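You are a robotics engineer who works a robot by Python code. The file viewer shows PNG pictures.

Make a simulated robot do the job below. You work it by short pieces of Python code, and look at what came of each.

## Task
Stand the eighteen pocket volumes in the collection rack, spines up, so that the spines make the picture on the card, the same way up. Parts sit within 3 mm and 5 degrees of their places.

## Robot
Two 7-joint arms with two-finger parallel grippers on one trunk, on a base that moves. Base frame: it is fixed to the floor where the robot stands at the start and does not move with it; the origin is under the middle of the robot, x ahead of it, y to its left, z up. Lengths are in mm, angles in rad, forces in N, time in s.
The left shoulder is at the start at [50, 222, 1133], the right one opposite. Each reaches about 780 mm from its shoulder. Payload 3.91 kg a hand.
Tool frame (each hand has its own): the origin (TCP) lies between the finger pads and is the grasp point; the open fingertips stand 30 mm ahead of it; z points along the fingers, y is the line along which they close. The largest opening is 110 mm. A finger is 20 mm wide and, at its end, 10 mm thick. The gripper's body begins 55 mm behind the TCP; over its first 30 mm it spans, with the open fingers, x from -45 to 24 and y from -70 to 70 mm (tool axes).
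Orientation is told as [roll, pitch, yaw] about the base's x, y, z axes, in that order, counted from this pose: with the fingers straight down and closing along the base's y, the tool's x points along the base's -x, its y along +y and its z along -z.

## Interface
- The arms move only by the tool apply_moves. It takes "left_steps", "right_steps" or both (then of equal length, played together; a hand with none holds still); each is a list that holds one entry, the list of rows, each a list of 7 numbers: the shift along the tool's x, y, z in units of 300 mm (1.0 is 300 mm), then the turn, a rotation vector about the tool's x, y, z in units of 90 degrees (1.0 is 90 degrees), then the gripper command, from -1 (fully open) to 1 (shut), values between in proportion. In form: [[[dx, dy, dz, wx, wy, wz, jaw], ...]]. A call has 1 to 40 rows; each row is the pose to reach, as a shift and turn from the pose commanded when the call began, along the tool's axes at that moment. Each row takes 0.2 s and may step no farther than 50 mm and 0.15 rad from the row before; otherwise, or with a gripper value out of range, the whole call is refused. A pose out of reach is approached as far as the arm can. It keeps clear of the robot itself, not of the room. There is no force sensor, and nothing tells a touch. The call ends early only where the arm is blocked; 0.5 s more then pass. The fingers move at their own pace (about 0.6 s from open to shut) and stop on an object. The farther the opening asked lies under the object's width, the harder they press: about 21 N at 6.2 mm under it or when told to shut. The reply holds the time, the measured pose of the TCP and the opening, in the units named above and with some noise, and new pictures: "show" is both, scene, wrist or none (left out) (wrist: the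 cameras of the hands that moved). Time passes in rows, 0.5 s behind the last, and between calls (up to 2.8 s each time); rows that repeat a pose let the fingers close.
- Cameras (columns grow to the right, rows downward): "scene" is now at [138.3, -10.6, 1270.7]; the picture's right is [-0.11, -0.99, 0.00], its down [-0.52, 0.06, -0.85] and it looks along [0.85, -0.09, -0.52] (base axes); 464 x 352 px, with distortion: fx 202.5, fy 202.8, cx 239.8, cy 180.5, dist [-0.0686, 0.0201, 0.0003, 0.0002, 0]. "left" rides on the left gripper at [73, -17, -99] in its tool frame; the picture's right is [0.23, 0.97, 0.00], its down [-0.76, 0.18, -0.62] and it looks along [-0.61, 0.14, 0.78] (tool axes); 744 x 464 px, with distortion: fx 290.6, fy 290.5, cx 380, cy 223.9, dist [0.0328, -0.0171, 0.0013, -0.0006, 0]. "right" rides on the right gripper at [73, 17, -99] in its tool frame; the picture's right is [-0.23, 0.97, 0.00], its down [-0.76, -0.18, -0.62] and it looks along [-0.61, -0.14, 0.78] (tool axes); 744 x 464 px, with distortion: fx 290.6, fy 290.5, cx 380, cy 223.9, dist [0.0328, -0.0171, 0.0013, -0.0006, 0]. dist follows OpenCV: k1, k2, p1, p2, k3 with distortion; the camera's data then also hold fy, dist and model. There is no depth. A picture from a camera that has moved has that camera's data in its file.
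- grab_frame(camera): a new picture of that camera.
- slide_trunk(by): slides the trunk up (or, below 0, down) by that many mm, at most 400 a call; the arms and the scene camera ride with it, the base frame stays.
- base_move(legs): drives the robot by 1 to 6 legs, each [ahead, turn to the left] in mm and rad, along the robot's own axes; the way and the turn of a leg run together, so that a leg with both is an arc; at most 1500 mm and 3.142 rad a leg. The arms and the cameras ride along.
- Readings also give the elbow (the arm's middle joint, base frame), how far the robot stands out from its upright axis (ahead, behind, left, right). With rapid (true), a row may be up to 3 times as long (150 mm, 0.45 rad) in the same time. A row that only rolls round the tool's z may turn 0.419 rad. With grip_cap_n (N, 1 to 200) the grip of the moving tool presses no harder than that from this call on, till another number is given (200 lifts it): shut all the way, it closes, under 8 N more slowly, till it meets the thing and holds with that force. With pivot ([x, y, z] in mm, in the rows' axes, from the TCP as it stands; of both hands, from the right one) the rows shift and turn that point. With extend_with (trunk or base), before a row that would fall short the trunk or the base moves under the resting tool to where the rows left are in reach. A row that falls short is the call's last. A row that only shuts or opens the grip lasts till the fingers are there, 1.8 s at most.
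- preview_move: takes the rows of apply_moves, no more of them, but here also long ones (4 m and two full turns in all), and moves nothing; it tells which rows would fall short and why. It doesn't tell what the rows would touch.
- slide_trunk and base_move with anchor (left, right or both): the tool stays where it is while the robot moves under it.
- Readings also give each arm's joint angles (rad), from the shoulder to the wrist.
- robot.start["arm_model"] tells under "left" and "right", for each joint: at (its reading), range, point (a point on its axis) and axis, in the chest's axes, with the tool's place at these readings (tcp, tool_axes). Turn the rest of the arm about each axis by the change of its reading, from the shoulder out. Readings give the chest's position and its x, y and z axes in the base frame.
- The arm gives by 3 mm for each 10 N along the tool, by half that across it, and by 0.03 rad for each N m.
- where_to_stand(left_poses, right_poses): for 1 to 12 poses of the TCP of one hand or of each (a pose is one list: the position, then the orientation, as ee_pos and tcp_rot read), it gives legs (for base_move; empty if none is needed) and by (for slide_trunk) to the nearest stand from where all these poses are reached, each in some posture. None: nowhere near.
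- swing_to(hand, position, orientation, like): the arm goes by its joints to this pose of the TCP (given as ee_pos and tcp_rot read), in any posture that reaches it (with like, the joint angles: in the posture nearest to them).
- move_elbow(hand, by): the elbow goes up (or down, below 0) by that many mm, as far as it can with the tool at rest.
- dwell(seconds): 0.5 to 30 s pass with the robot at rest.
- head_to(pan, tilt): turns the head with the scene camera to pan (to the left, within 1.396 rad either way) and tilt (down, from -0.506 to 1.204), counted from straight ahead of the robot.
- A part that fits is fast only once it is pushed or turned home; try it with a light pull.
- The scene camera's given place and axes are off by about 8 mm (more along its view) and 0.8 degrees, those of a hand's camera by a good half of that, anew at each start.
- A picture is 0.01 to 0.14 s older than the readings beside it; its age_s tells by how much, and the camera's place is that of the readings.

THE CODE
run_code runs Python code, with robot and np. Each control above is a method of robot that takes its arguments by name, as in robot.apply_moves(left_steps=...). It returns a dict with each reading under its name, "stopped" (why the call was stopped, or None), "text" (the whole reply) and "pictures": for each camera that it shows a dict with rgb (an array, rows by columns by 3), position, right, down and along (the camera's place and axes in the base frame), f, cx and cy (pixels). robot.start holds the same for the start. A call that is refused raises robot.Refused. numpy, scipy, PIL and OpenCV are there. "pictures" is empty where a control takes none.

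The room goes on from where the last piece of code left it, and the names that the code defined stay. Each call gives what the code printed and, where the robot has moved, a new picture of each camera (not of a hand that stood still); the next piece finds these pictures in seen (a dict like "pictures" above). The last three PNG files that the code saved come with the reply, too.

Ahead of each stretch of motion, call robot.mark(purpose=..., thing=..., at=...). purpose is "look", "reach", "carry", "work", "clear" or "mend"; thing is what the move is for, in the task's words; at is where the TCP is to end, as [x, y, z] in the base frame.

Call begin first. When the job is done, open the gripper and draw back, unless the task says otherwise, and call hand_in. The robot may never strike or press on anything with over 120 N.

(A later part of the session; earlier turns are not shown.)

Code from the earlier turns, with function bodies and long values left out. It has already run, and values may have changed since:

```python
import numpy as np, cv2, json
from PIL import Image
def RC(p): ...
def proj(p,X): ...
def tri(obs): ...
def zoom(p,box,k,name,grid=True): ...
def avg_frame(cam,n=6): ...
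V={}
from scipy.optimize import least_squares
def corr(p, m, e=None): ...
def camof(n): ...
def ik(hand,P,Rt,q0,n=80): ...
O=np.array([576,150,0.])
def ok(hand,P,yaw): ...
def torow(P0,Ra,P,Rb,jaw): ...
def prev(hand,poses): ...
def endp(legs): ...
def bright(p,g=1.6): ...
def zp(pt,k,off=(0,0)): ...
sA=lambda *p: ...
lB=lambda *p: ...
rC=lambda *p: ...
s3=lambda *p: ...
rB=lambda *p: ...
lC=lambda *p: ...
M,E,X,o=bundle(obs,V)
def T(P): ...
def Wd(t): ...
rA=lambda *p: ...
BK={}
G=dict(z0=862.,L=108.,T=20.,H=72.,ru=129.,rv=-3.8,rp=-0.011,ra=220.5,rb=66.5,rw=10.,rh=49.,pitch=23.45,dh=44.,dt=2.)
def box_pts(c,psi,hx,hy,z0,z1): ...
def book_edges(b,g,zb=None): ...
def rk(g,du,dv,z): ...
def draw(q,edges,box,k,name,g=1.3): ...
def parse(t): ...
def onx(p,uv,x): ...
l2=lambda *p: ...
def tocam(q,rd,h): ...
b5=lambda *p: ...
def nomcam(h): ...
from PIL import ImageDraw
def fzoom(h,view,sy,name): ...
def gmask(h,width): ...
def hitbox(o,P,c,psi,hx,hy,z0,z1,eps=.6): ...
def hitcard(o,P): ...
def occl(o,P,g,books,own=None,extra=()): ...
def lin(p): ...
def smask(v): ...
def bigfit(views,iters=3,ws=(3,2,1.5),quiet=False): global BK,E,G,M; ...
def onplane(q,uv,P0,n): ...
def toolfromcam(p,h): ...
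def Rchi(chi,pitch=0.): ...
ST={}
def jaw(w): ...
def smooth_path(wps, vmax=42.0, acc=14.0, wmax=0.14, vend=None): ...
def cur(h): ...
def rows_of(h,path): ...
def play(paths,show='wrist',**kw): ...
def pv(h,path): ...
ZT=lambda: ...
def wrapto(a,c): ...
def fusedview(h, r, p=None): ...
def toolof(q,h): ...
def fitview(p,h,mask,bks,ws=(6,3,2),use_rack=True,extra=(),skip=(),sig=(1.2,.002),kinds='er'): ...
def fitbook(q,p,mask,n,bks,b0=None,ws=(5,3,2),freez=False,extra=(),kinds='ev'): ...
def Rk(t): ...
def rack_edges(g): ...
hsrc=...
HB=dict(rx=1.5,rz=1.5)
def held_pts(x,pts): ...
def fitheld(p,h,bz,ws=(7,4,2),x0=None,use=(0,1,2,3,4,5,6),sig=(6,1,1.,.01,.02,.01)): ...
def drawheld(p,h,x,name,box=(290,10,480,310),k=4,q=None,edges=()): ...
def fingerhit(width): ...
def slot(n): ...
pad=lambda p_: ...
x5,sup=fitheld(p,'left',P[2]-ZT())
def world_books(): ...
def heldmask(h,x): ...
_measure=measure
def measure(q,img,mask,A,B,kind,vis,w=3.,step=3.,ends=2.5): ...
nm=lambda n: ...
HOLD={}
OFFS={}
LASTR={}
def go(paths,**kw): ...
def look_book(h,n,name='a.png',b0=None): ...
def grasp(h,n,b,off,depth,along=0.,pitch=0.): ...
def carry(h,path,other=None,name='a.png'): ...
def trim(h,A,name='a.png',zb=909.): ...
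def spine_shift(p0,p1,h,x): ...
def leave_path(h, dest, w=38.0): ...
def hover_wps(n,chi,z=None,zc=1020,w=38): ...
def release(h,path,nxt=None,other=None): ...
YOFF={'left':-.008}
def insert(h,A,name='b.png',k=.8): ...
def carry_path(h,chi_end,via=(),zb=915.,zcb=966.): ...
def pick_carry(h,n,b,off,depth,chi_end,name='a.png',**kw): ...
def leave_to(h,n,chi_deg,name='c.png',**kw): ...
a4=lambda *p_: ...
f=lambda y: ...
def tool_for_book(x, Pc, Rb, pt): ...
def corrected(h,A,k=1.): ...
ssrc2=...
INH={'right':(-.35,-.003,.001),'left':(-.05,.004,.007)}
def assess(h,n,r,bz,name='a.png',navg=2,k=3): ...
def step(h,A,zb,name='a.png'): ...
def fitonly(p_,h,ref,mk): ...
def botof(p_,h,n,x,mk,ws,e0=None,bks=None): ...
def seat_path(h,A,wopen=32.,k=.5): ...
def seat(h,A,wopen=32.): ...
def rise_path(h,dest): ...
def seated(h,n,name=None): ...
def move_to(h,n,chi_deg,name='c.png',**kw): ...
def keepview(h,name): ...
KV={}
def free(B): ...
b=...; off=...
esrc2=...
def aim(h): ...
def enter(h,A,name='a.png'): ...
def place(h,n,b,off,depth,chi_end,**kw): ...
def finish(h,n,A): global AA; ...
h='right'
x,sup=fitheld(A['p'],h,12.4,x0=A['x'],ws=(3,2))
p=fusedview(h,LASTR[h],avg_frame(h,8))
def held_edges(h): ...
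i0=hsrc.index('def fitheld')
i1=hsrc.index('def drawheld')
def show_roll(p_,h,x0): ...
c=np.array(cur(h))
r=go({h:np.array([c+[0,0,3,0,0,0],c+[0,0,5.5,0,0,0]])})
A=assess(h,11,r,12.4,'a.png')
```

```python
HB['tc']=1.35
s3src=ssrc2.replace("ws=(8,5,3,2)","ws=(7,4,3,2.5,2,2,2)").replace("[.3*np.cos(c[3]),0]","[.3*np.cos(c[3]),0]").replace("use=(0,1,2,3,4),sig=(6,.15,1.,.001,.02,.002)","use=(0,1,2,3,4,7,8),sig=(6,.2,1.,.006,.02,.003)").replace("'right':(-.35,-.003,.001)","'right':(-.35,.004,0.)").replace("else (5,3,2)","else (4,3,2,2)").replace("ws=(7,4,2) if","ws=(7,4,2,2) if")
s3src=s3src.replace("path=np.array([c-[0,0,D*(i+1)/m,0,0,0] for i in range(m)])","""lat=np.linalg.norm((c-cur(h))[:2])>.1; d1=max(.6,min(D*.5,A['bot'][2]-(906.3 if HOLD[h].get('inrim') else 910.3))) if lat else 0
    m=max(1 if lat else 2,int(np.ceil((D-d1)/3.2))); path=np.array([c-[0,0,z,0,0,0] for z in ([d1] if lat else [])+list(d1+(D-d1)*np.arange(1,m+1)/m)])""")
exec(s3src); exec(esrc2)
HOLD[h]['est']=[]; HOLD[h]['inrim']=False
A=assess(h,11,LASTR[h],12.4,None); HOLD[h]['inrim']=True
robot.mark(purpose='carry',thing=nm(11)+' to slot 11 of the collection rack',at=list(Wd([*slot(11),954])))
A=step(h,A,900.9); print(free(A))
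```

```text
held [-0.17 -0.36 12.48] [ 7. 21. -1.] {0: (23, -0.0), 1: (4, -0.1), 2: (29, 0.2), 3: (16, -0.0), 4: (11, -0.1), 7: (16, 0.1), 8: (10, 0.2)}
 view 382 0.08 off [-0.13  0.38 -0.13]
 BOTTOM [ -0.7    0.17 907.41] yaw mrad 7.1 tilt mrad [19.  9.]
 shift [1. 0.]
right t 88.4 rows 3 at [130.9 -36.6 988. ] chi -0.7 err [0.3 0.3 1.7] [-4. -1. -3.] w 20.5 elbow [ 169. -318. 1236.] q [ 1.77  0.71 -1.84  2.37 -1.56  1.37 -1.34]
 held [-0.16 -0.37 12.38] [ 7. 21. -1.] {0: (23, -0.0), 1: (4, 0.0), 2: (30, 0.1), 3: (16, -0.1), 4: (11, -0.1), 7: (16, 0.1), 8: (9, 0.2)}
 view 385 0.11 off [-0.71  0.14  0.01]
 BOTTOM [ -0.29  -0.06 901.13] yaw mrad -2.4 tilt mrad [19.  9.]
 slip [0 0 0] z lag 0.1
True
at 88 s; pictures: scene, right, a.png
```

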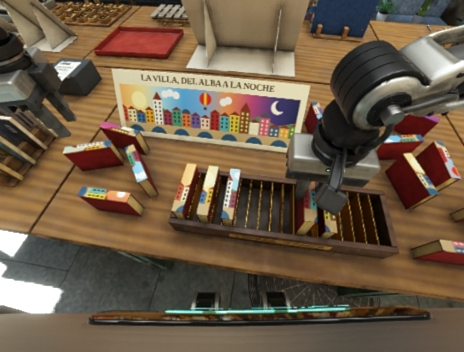

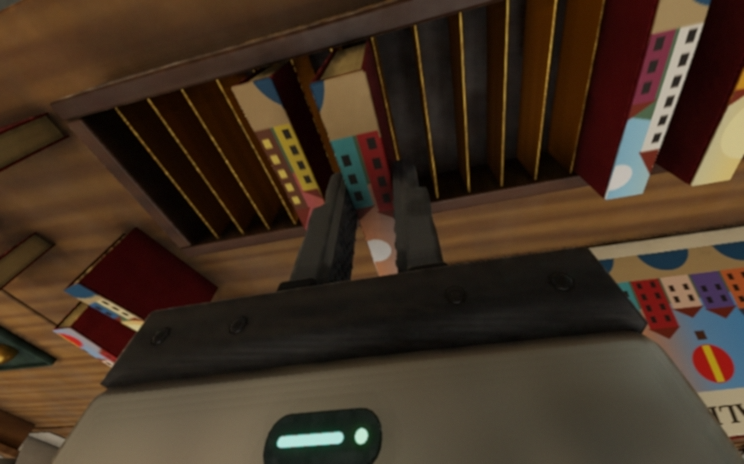

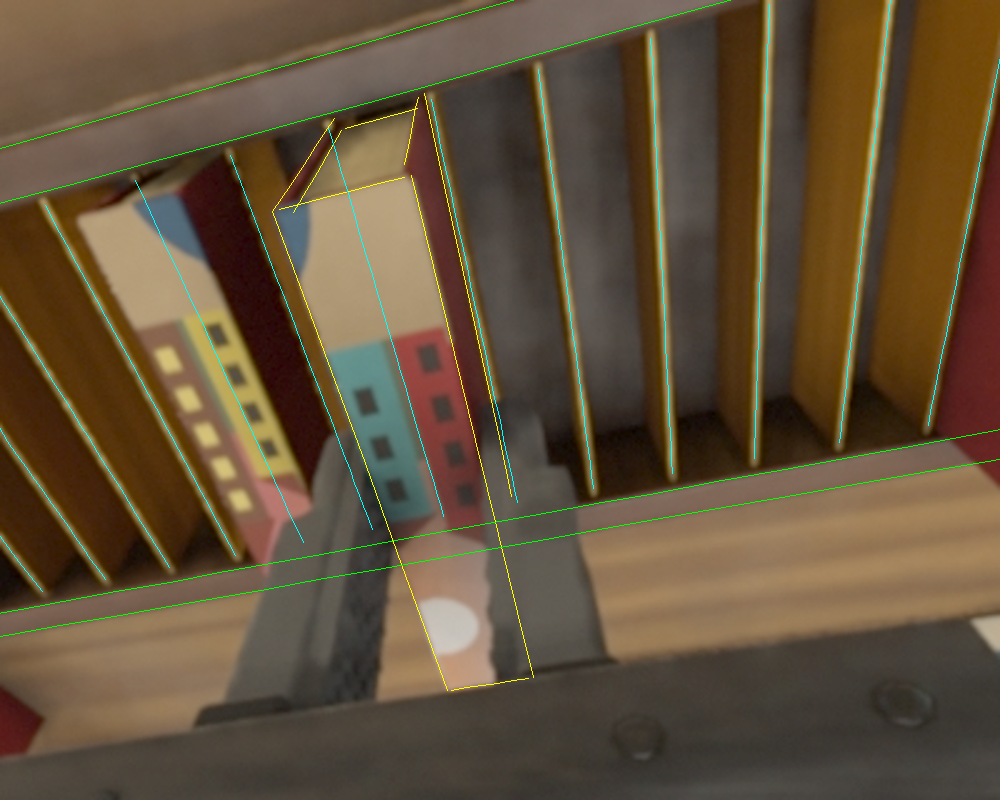

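```python
r=seat('right',A); print(seated('right',11,None))
CV={v:corr(V[v],M[camof(v)],E[v]) for v in E}
ob=[(CV['s2_right'],rB(1471,844)),(CV['s2_scene'],s3(832,241)),(CV['s3_left'],(112.5,216.5)),(CV['s3_right'],(382,248)),(KV['h13'],(698,288.5))]
Xc,res=tri(ob); print('card TR',T(Xc),res)
ob=[(CV['s2_scene'],s3(214,242)),(CV['s2_left'],lC(1074,938)),(CV['s3_left'],(439,303)),(CV['s3_right'],(731,234))]
Xl,res=tri(ob); print('card TL',T(Xl),res)
Xb,res=tri([(CV['s2_right'],rB(1418,532)),(CV['s2_left'],lC(176,453)),(KV['h13'],(439,161))]); print('card BR',T(Xb),res)
print(BK[9],np.degrees(BK[9][2]))
zoom(bright(KV['h13'],1.6),(420,120,744,320),4,'a.png')
```

```text
right t 89.8 rows 6 at [131.2 -36.6 954.5] chi -0.7 err [-1.6 -1.3  0.5] [-4. -2. -3.] w 31.5 elbow [ 175. -314. 1214.] q [ 1.69  0.69 -1.9   2.36 -1.69  1.33 -1.32]
 seated 11 [  0.75  -0.44 940.51] -1 {1: (25, -0.04), 2: (24, -0.0), 3: (28, -0.06)} 404 0.1
True
card TR [ 395.45  -44.48 1011.74] [0.3, 0.4, 0.6, 0.9, 0.7]
card TL [ 407.52  455.26 1012.24] [0.3, 0.3, 1.1, 0.9]
card BR [311.31 -42.26 869.34] [0.7, 1.6, 2.0]
[391.36 -92.99  -2.96] -169.31258471498666
at 90 s; pictures: scene, right, a.png
```

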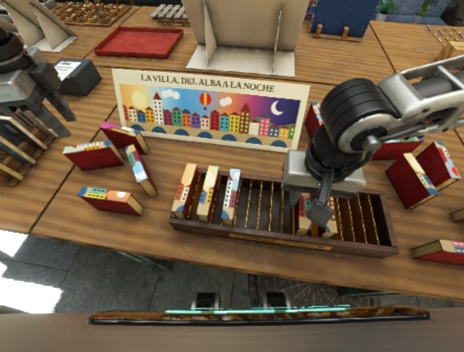

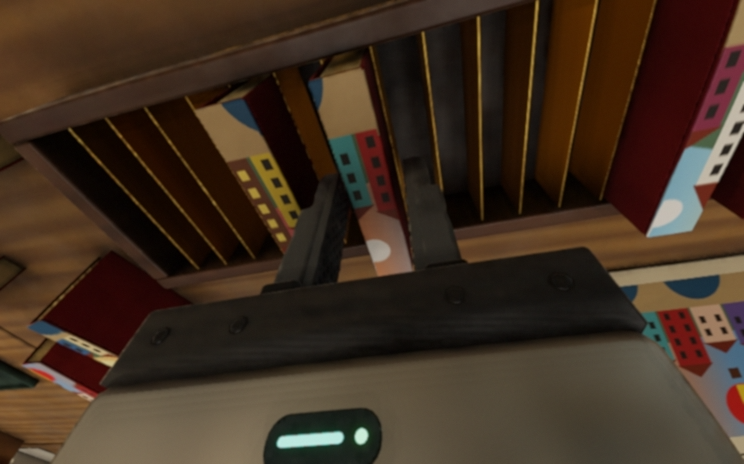

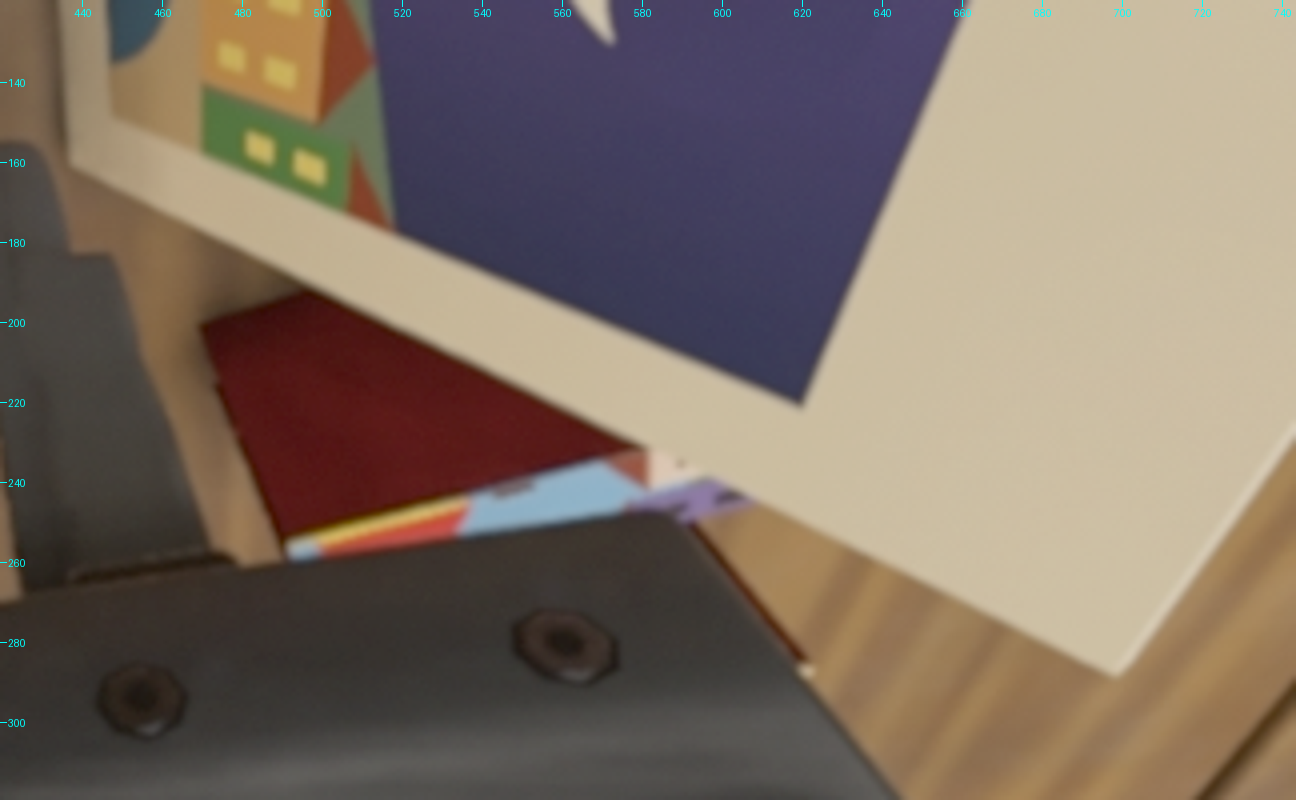

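```python
CARD=[np.array([311.3,-42.3,869.]),np.array([395.5,-44.5,1011.7]),np.array([407.5,455.3,1012.2]),np.array([323.3,457.5,869.])]
h='right'; b=BK[9]; chi=b[2]+np.pi; ax=np.array([np.cos(chi),np.sin(chi)]); g9=b[:2]-9*ax; pit=-.349
path=rise_path(h,[[*(g9-70*ax),1015,chi,pit,34,40],[*g9,1005,chi,pit,34,15],[*g9,990,chi,pit,34,0]]); t=pv(h,path); print(len(path),t)
ext=np.r_[path,[[*g9,946,chi,pit,34],[*g9,1050,chi,pit,12],[290,-110,1050,chi-.4,pit,12],[210,-50,1050,-1.6,pit,12],[139,9,1050,-np.pi,pit,12],[139,9,950,-np.pi,pit,12]]]; print(pv(h,ext))
if t.startswith('every'):
    robot.mark(purpose='reach',thing=nm(9),at=list(Wd([*g9,946])))
    go({h:path}); b,off,good=look_book(h,9,'a.png'); print(good)
    q=keepview(h,'h9'); P,Rt=toolof(q,h); print('card corner in tool frame',Rt.T@(Wd(CARD[1])-P),'at grip',Rt.T@(Wd(CARD[1])-P+[0,0,44]), proj(q,Wd(CARD[1])))
```

```text
13 every row is in reach
every row is in reach
right t 92.8 rows 13 at [382.5 -94.7 990. ] chi 10.7 err [-0.8  0.1 -0.2] [ 0. -1.  0.] w 33.8 elbow [ 157. -340. 1220.] q [ 1.72  0.81 -1.85  1.73 -1.78  1.16 -2.2 ]
 book 9 moved by [ 0.03 -0.03] -0.15 {0: (17, -0.12), 1: (29, 0.09), 2: (10, -0.22), 3: (38, 0.01)} view [ 0.16 -0.85 -0.56] 102 0.28 off [-0.94 -1.01 -1.18]
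True
card corner in tool frame [-29.58  47.73 -13.54] at grip [-44.62  47.78 -54.89] [[492.92 266.37]]
at 93 s; pictures: scene, right, a.png
```

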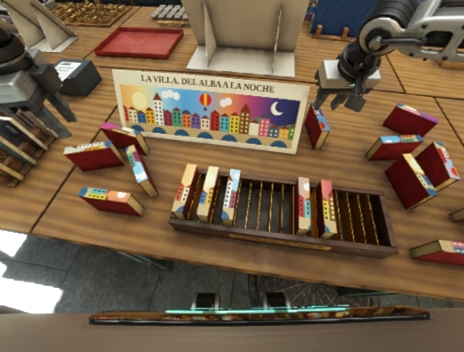

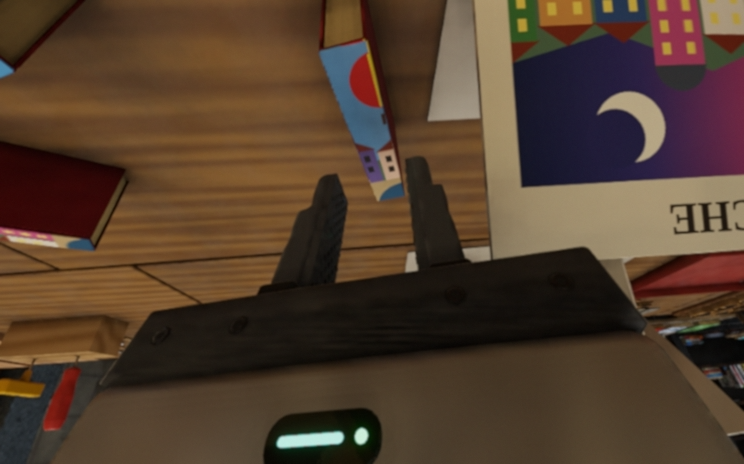

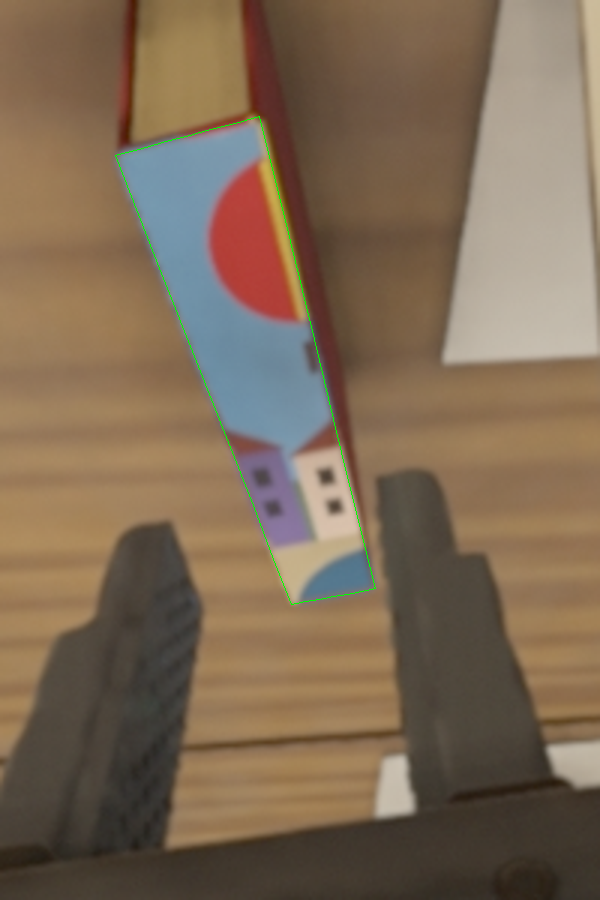

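```python
csrc=r'''
def carry_path(h,chi_end,via=(),zb=914.,zcb=966.):
    H_=HOLD[h]; n=H_['n']; c=cur(h); chi=chi_end+G['rp']-YOFF.get(h,0); pit=H_.get('pitch',0.); x=H_['x']
    foot=held_pts(x,np.array([[0,0,G['H']]]))[0]; foot[1]=FOOTY[h]; d=T(Rchi(chi,pit)@foot+O)
    sl=slot(n)-OFFS.get((h,round(chi_end)),np.zeros(2))-d[:2]+[.3*np.cos(chi),0]
    zc=zcb-d[2]; zh=zb-d[2]
    return smooth_path([c+[0],[c[0],c[1],zc,c[3],c[4],12,22]]+[[v[0],v[1],zc,v[2],pit,12,v[3]] for v in via]+[[*sl,zc,chi,pit,12,20],[*sl,zh,chi,pit,12,0]],vend=(20,11))
def gripped(h,n,r,along=0.,pitch=0.):
    H_=HOLD[h]; bz=H_['bz']; cs,sn=np.cos(pitch),np.sin(pitch)
    xp=np.r_[Rchi(0,pitch).T@(Rchi(0,0)@[along,0,bz]),0,-pitch,0]; xp[[1,3,5]]=INH[h]
    x,sup=fitheld(r['pictures'][h],h,bz,xp=xp,ws=(7,4,2,2),use=(0,1,2,3,4,7,8),sig=(6,.2,1.,.006,.01,.003)); print(' gripped',x[:3],(x[3:]*1000).round(0),'expected',xp[:3],sup)
    assert sup.get(0,(0,))[0]>10 and abs(x[0]-xp[0])<4,'not at its middle'
    H_.update(xp=xp,x=x,pitch=pitch)
def pick_carry(h,n,b,off,depth,chi_end,name='a.png',along=0.,pitch=0.,**kw):
    r=grasp(h,n,b,off,depth,along,pitch); gripped(h,n,r,along,pitch)
    assert abs(wrapto(chi_end-HOLD[h]['dchi'],0))<.1,'wrong way up'
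    path=carry_path(h,chi_end,**kw); t=pv(h,path); print(len(path),t)
    assert t.startswith('every')
    return carry(h,path,name=name)
'''
exec(csrc); FOOTY={'right':-.75,'left':-.5}
OFFS[('right',0)]=np.array([-.4,-.3]); OFFS[('right',-3)]=np.array([0,-.8]); OFFS[('left',0)]=np.array([-.7,.8]); OFFS[('left',-3)]=np.array([0,.5])
A=pick_carry('right',9,b,off,17.4,-np.pi,along=-9,pitch=-.349,via=[(290,-112,chi-.45,40)])
```

```text
right t 94.4 rows 6 at [383.5 -93.7 947.2] chi 10.5 err [-2.2  0.6  0. ] [-1. -1.  1.] w 20.5 elbow [ 159. -339. 1205.] q [ 1.63  0.79 -1.88  1.7  -1.86  1.09 -2.17]
 gripped [-4.64 -0.31 16.24] [  2. 346.  -0.] expected [-4.15 -0.35 14.92] {0: (18, 0.1), 1: (3, 0.1), 2: (26, -0.0), 3: (12, 0.1), 4: (15, 0.1), 7: (40, -0.7), 8: (37, 0.1)}
34 every row is in reach
right t 101.6 rows 34 at [ 139.6    9.3 1002.2] chi -180.7 err [-2.4  0.2 -0.4] [-4. -4.  0.] w 20.5 elbow [ 188. -268. 1263.] q [ 1.84  0.53 -1.92  2.04 -1.1   1.29  1.5 ]
 held [-4.48 -0.29 16.34] [  1. 348.   0.] {0: (18, 0.1), 1: (2, 0.1), 2: (26, -0.0), 3: (12, 0.3), 4: (15, 0.1), 7: (40, -0.5), 8: (37, 0.4)}
 view 193 0.16 off [-1.44 -1.43 -1.38]
 BOTTOM [ -1.13  -1.32 912.44] yaw mrad -0.6 tilt mrad [-3.  2.]
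at 102 s; pictures: scene, right, a.png
```

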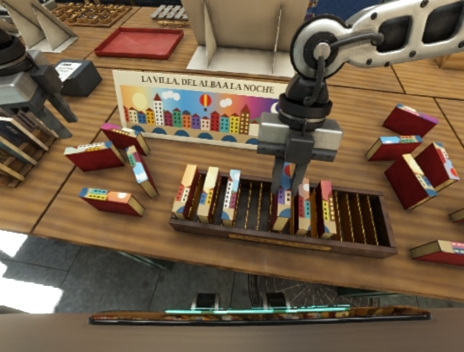

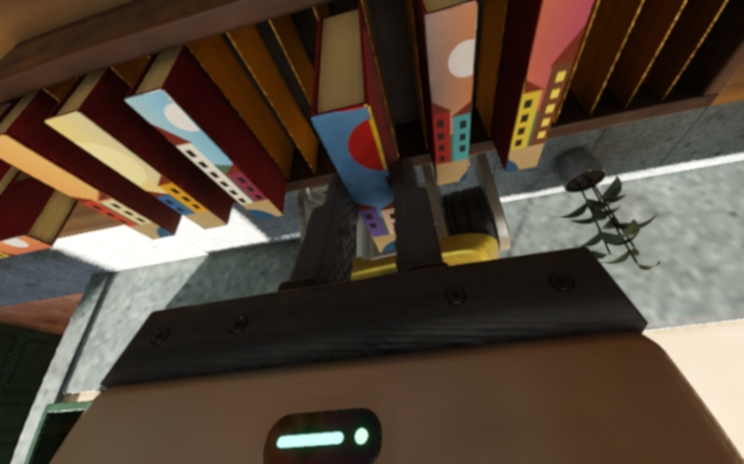

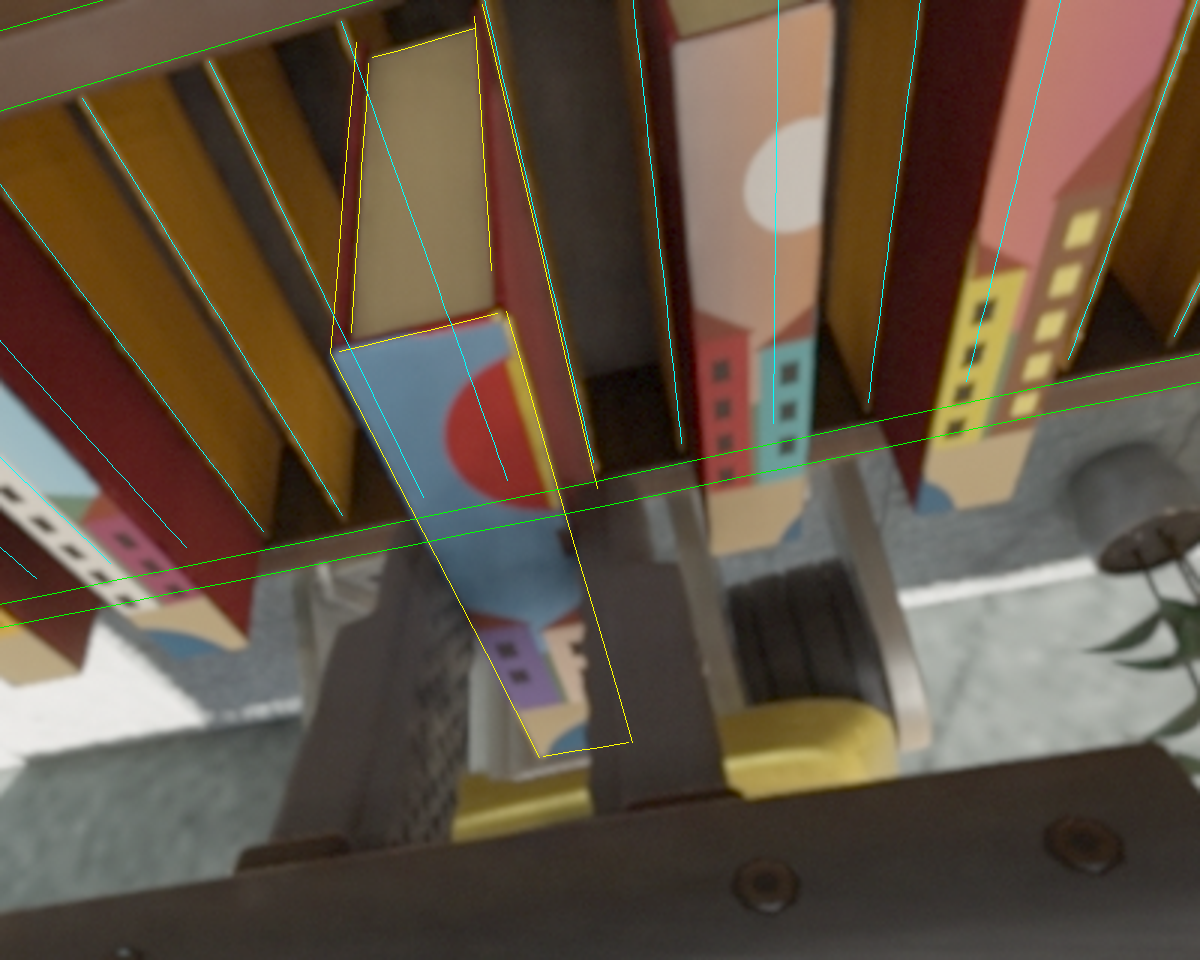

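```python
finish('right',9,A)
```

```text
shift [0.85 1.31]
right t 102.7 rows 3 at [140.4  10.6 996.4] chi -180.7 err [-1.4 -0.5 -0.6] [-3. -2.  0.] w 20.5 elbow [ 189. -267. 1259.] q [ 1.83  0.52 -1.93  2.03 -1.1   1.28  1.5 ]
 held [-4.51 -0.3  16.4 ] [  0. 348.   0.] {0: (16, 0.1), 1: (3, 0.1), 2: (26, -0.1), 3: (12, 0.3), 4: (15, 0.2), 7: (40, -0.4), 8: (37, 0.3)}
 view 206 0.13 off [-1.08 -1.49 -0.78]
 BOTTOM [ -0.15  -0.1  907.16] yaw mrad -0.3 tilt mrad [-1.  3.]
 slip [0 0 0] z lag 0.6
 shift [0. 0.]
right t 103.3 rows 2 at [140.4  10.6 990.1] chi -180.7 err [-0.8 -0.5 -0. ] [-3. -2.  0.] w 20.5 elbow [ 190. -267. 1255.] q [ 1.81  0.52 -1.93  2.03 -1.12  1.27  1.5 ]
 held [-4.65 -0.31 16.44] [  2. 343.  -1.] {0: (18, 0.2), 1: (2, 0.5), 2: (26, -0.0), 3: (12, 0.3), 4: (15, 0.9), 7: (40, -0.2), 8: (36, 0.2)}
 view 175 0.11 off [-1.52 -1.76 -0.49]
 BOTTOM [ -1.01  -0.3  901.2 ] yaw mrad 0.7 tilt mrad [3. 2.]
 slip [0 0 0] z lag 0.3
right t 104.8 rows 6 at [140.8  10.7 956.5] chi -180.7 err [-0.9 -0.1  1.2] [-4. -4.  0.] w 31.6 elbow [ 195. -262. 1237.] q [ 1.75  0.5  -1.98  2.01 -1.19  1.22  1.49]
 seated 9 [  1.67   1.86 943.  ] -2 {0: (18, -0.03), 1: (18, -0.04), 2: (10, 0.08), 3: (26, -0.07)} 129 0.21
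at 105 s; pictures: scene, right, a.png, b.png
```

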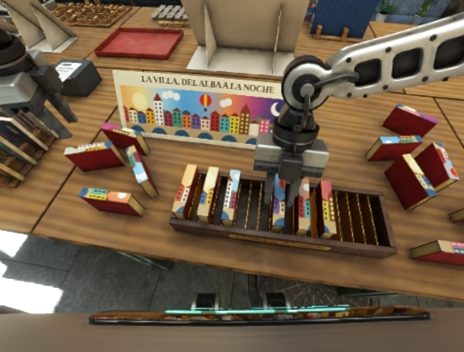

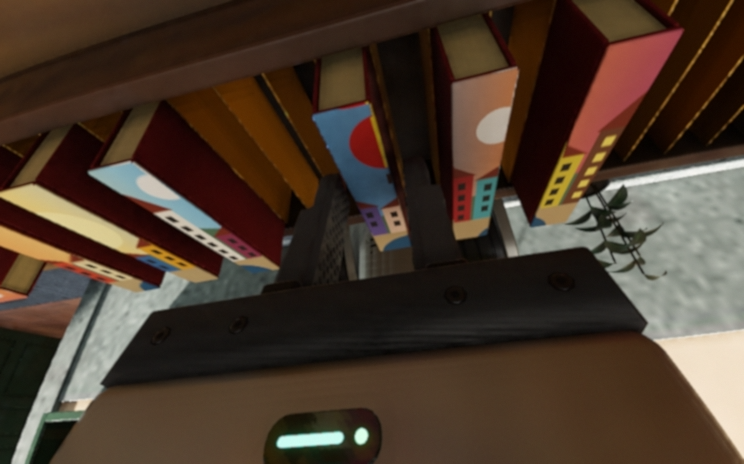

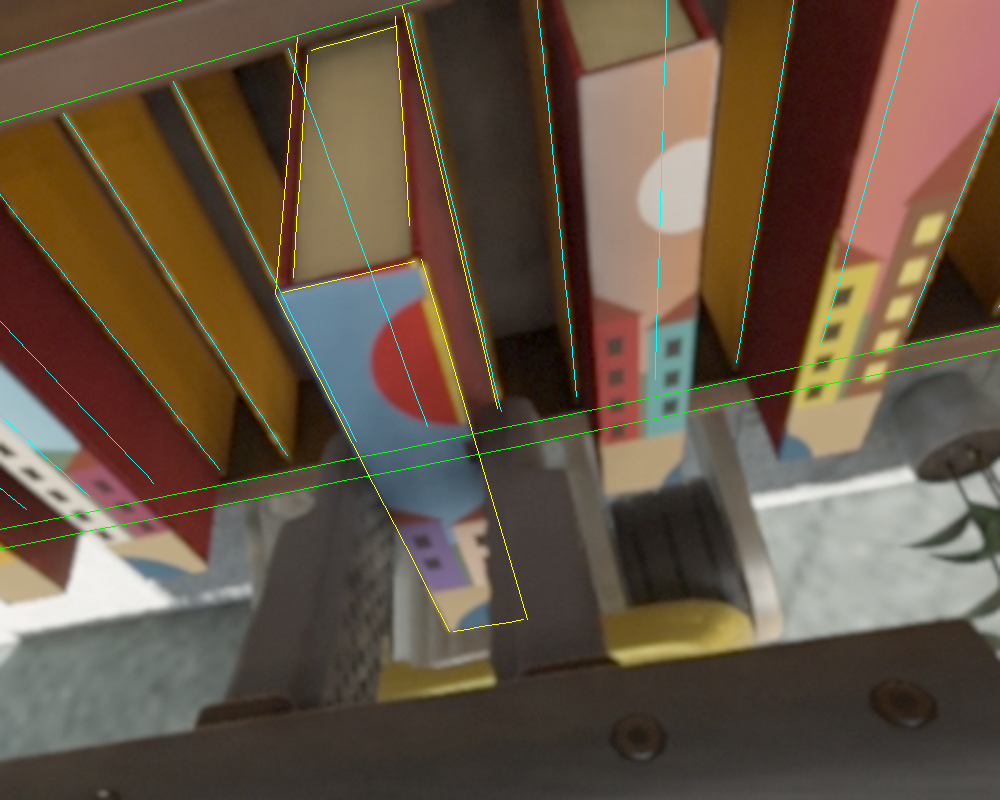

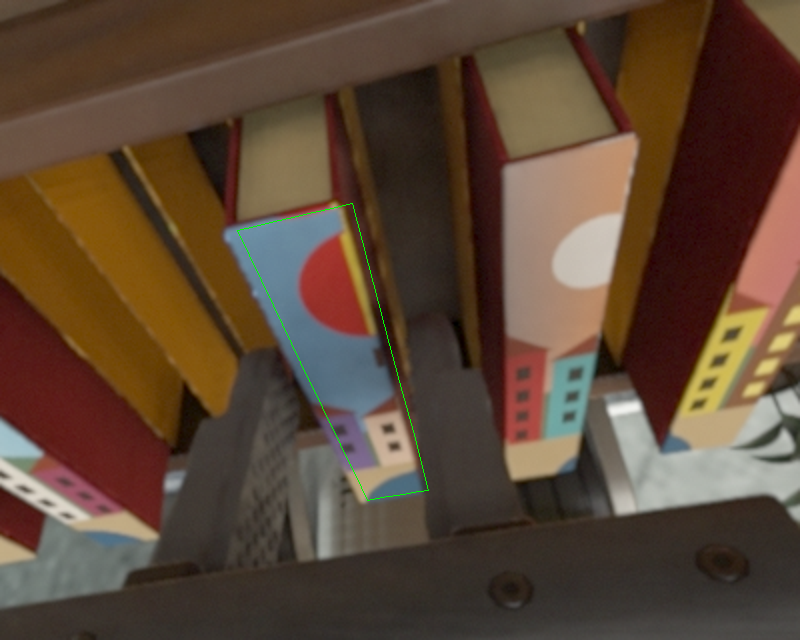

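```python
b,off,good=move_to('right',7,-79); print(good)
```

```text
20 every row is in reach
right t 109.2 rows 20 at [ 338.4 -293.7  988.4] chi -78.8 err [-1.4  0.3 -0.1] [-3.  1.  1.] w 37.8 elbow [  82. -416. 1222.] q [ 1.83  1.16 -1.97  1.57 -1.47  1.41 -1.25]
 book 7 moved by [ 0.09 -0.04] 0.09 {0: (19, -0.1), 1: (39, -0.02), 2: (12, -0.06), 3: (39, -0.06)} view [ 0.33 -0.72 -0.05] 257 0.18 off [-0.51 -0.09 -0.46]
True
at 109 s; pictures: scene, right, c.png
```

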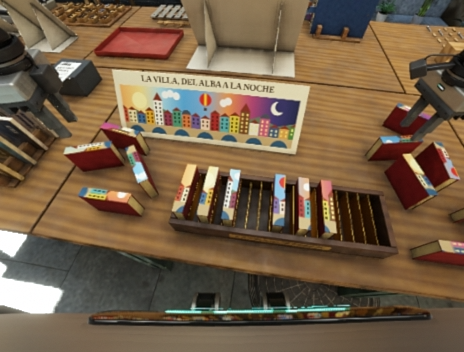

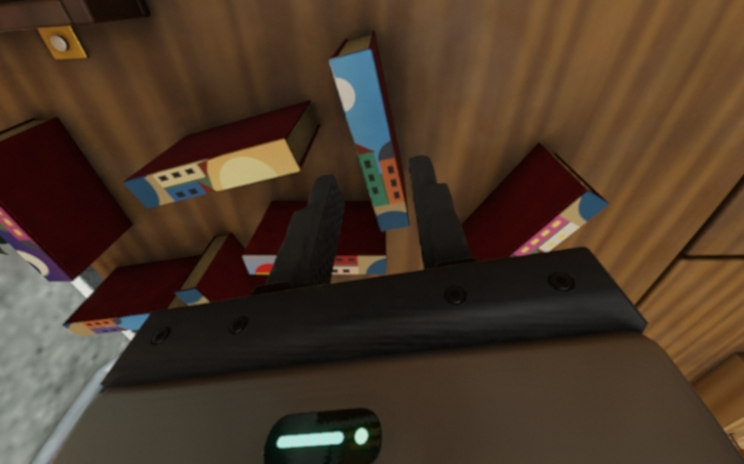

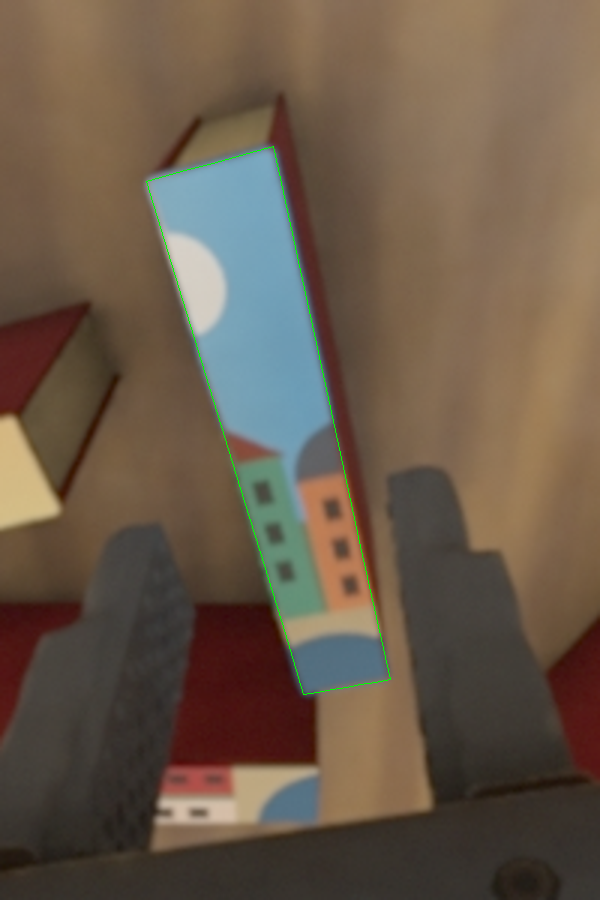

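```python
OFFS[('right',-3)]=np.array([-.7,-1.3])
A=pick_carry('right',7,b,off,18,-np.pi)
```

```text
right t 110.8 rows 6 at [ 339.  -293.7  945.9] chi -78.7 err [ 0.7 -1.8  0. ] [-3.  1. -2.] w 20.3 elbow [  88. -415. 1208.] q [ 1.73  1.15 -1.98  1.54 -1.5   1.31 -1.25]
 gripped [ 1.02 -0.34 12.36] [ 5.  5. -1.] expected [ 0.   -0.35 12.  ] {0: (23, -0.1), 1: (4, -0.1), 2: (30, 0.1), 3: (16, -0.0), 4: (11, -0.2), 7: (14, 0.2), 8: (8, 0.0)}
23 every row is in reach
right t 115.8 rows 23 at [ 129.3   56.7 1000.9] chi -180.7 err [-0.5  0.1 -0.8] [ 1. -2.  1.] w 20.3 elbow [ 195. -206. 1296.] q [ 1.95  0.3  -1.93  2.15 -1.38  1.18  1.89]
 held [ 1.21 -0.3  12.13] [5. 6. 0.] {0: (23, -0.1), 1: (4, -0.1), 2: (29, 0.1), 3: (16, 0.0), 4: (12, 0.0), 7: (14, 0.1), 8: (9, 0.1)}
 view 127 0.07 off [-0.53 -0.8  -0.33]
 BOTTOM [  0.3    0.53 913.9 ] yaw mrad 1.7 tilt mrad [-8. -6.]
at 116 s; pictures: scene, right, a.png
```

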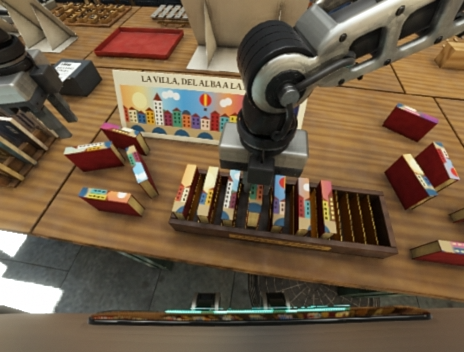

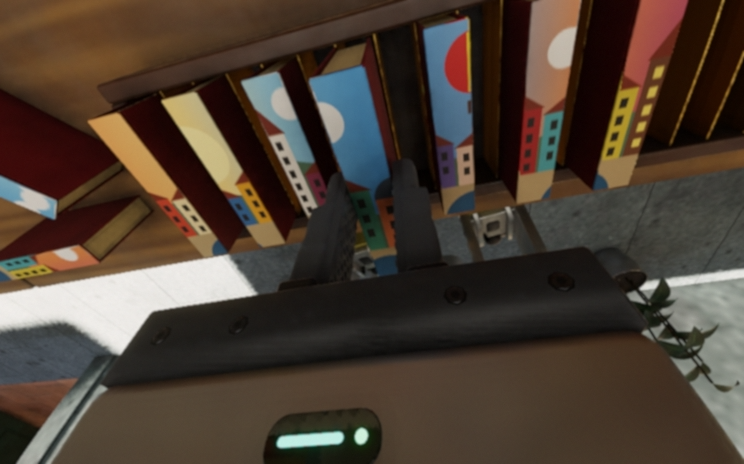

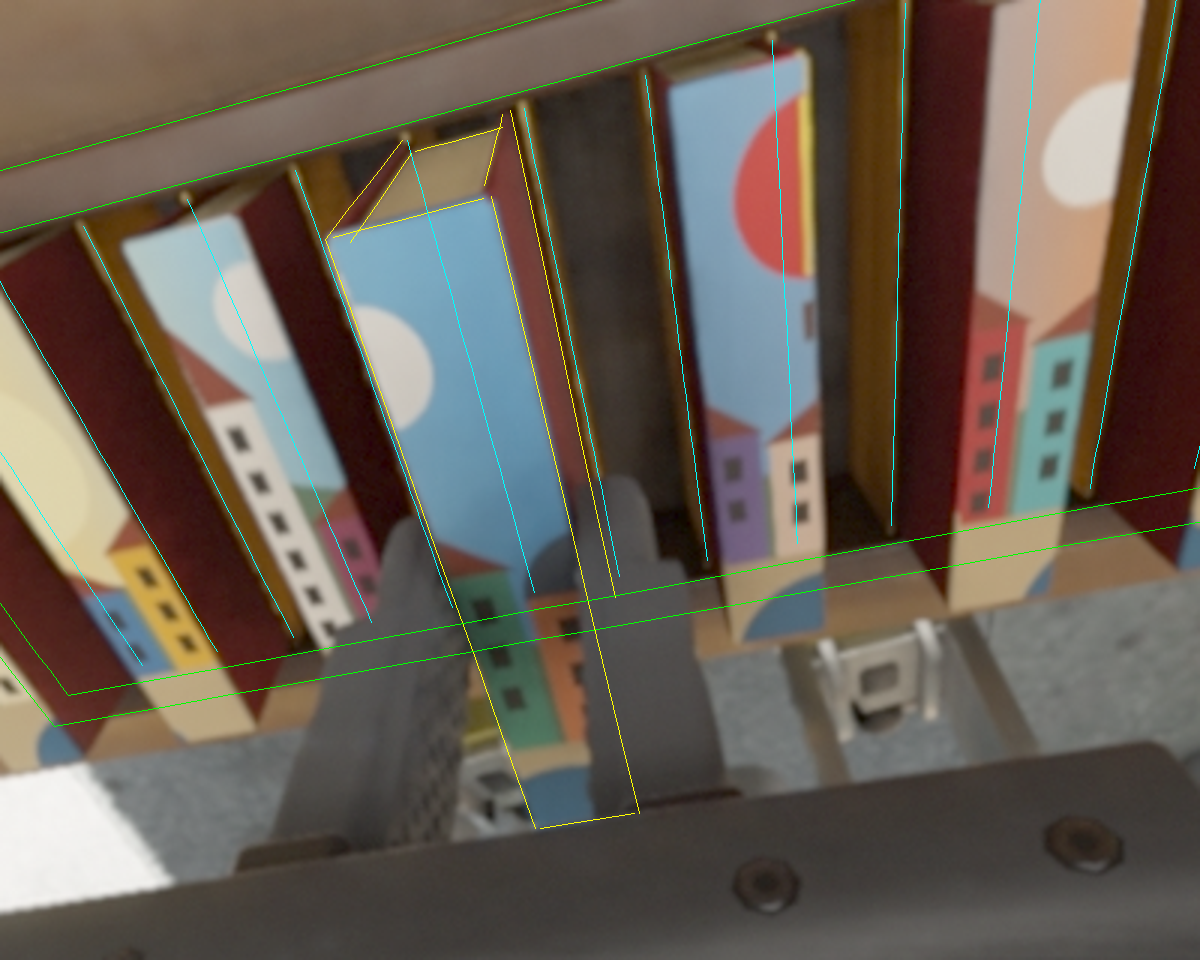

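```python
v2=r'''
def occl(o,P,g,books,own=None,extra=(),mg=None):
    oc=hitcard(o,P)
    for n,(b,zb) in books.items():
        oc|=hitbox(o,P,b[:2],b[2],g['L']/2,g['T']/2,zb,zb+g['H'],.5 if n==own else (mg if mg is not None else (-.8 if zb>g['z0']+4 else -1.5)))
    a,b,w=g['ra'],g['rb'],g['rw']
    for du,dv,hx,hy in((b-w/2,0,w/2,a),(-b+w/2,0,w/2,a),(0,a-w/2,b,w/2),(0,-a+w/2,b,w/2)):
        oc|=hitbox(o,P,rk(g,du,dv,0)[:2],g['rp'],hx,hy,g['z0'],g['z0']+g['rh'],.5 if own=='rack' else -1.)
    for f in extra: oc|=f(o,P)
    return oc
def fitview(p,h,mask,bks,ws=(6,3,2),use_rack=True,extra=(),skip=(),sig=(1.2,.002),kinds='er',dbg=None):
    e=np.zeros(6); img=lin(p); SC=np.array([1,1,1,.001,.001,.001])
    for w in ws:
        q=corr(p,M[h],e); o_=T(q['position']); Ps=[];UV=[];NR=[];WW=[]
        def add(A2,B2,m,k=1.):
            if m is not None: Ps.append(A2+m[0][:,None]*(B2-A2)); UV.append(m[1]); NR.append(m[2]); WW.append(m[3]*k)
        for own in(['rack'] if use_rack else [])+[n for n in bks if n not in skip]:
            Es=rack_edges(G) if own=='rack' else book_edges(bks[own][0],G,bks[own][1])
            for j_,(A,B,kd) in enumerate(Es):
                if kd not in kinds or (own=='rack' and j_ in(2,3,6,7)): continue
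                A2,B2=Wd(A),Wd(B); add(A2,B2,measure(q,img,mask,A2,B2,kd,lambda P:~occl(o_,T(P),G,bks,own,extra),w,5))
        if use_rack:
            s_=np.sign(Rk(o_)[0])
            if abs(Rk(o_)[0])>58:
              for i in range(17):
                A2,B2=[Wd(rk(G,s_*uu,(8-i)*G['pitch'],G['z0']+G['dh'])) for uu in(55.6,54.2)]
                add(A2,B2,_measure(q,img,mask,A2,B2,'r',lambda P:~occl(o_,T(P),G,bks,'rack',extra,0.3),w,1,.3),1.6)
        Ps,UV,NR,WW=map(np.concatenate,(Ps,UV,NR,WW)); c=max(.5,w/4)
        def f(x):
            d=((proj(corr(p,M[h],x*SC),Ps)-UV)*NR).sum(1); d=np.sign(d)*np.sqrt(np.log1p((d/c)**2))*c
            return np.r_[d*WW/1.2,x*SC/([sig[0]]*3+[sig[1]]*3)]
        o=least_squares(f,e/SC); e=o.x*SC
    d=((proj(corr(p,M[h],e),Ps)-UV)*NR).sum(1); LASTFIT.update(UV=UV,d=d,P=Rk(T(Ps)))
    return e,len(d),float(np.median(np.abs(d)))
def showfit(p,name,k=2):
    im=Image.fromarray(bright(p,1.7)).crop((0,0,744,300)).resize((744*k,300*k),Image.BICUBIC); dr=ImageDraw.Draw(im)
    for (x,y),d in zip((LASTFIT['UV']+.5)*k,LASTFIT['d']): dr.ellipse([x-1.5,y-1.5,x+1.5,y+1.5],fill='lime' if abs(d)<.5 else 'red')
    im.save(name)
'''
LASTFIT={}; exec(v2)
HOLD['right']['est']=[]
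A=assess('right',7,LASTR['right'],12,None); showfit(A['p'],'c.png')
k_=np.abs(LASTFIT['P'][:,0])>54.1; k_&=np.abs(LASTFIT['P'][:,0])<55.7; print(np.c_[LASTFIT['P'][k_,1],LASTFIT['d'][k_]].T)
```

```text
held [ 1.21 -0.29 12.1 ] [ 5.  6. -0.] {0: (23, -0.1), 1: (4, -0.3), 2: (30, 0.1), 3: (16, 0.0), 4: (12, -0.0), 7: (14, 0.1), 8: (9, 0.1)}
 view 169 0.07 off [-0.55 -0.95 -0.62]
 BOTTOM [  0.26   0.34 913.65] yaw mrad 1.6 tilt mrad [-8. -6.]
[[187.33 187.33 163.92 163.92 140.5  117.08 117.08  93.67  23.42   0.     0.  ]
 [ -0.15  -0.08  -0.2   -0.17  -0.08  -0.06  -0.09  -0.01  -0.11   0.2    0.21]]
at 116 s; pictures: c.png
```

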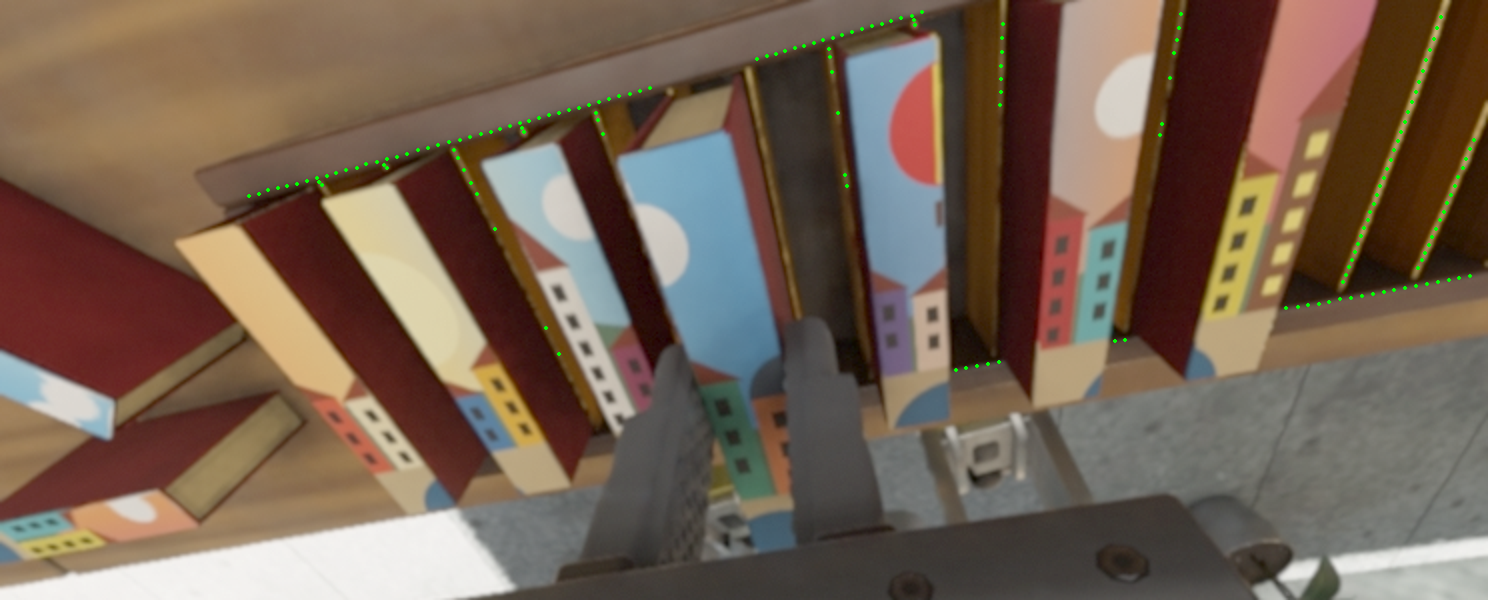

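```python
finish('right',7,A)
```

```text
shift [-0.56 -0.33]
right t 116.7 rows 3 at [128.7  56.4 993.9] chi -180.7 err [-0.8  0.9  1.4] [ 3. -1.  1.] w 20.3 elbow [ 189. -201. 1294.] q [ 1.94  0.3  -1.95  2.15 -1.4   1.16  1.9 ]
 held [ 1.19 -0.31 12.2 ] [ 5.  6. -0.] {0: (23, -0.1), 1: (4, -0.2), 2: (28, 0.1), 3: (16, -0.0), 4: (12, -0.0), 7: (14, 0.1), 8: (8, 0.1)}
 view 163 0.09 off [-0.89 -0.89 -0.44]
 BOTTOM [ -0.8    0.16 906.68] yaw mrad 1.9 tilt mrad [-6. -7.]
 slip [0 0 0] z lag 0.2
 shift [0. 0.]
right t 117.5 rows 2 at [128.7  56.4 988.1] chi -180.7 err [-1.  -0.9 -0.3] [ 3. -1.  1.] w 20.3 elbow [ 195. -199. 1292.] q [ 1.93  0.29 -1.96  2.15 -1.42  1.16  1.91]
 held [ 1.21 -0.3  12.18] [ 5.  5. -0.] {0: (23, -0.1), 1: (4, -0.3), 2: (30, 0.1), 3: (16, -0.0), 4: (12, -0.0), 7: (14, 0.1), 8: (6, 0.1)}
 view 158 0.08 off [-0.82 -0.84 -0.5 ]
 BOTTOM [ -0.71   0.23 900.86] yaw mrad 1.5 tilt mrad [-6. -7.]
 slip [0 0 0] z lag -0.1
right t 118.9 rows 6 at [129.   56.3 954.8] chi -180.7 err [-1.9  0.2  0.3] [ 1. -0.  1.] w 31.7 elbow [ 199. -192. 1273.] q [ 1.86  0.27 -2.02  2.14 -1.52  1.11  1.94]
 seated 7 [ -1.27   0.34 940.51] 1 {0: (25, -0.02), 1: (29, -0.07), 3: (27, -0.06)} 154 0.09
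at 119 s; pictures: scene, right, a.png, b.png
```

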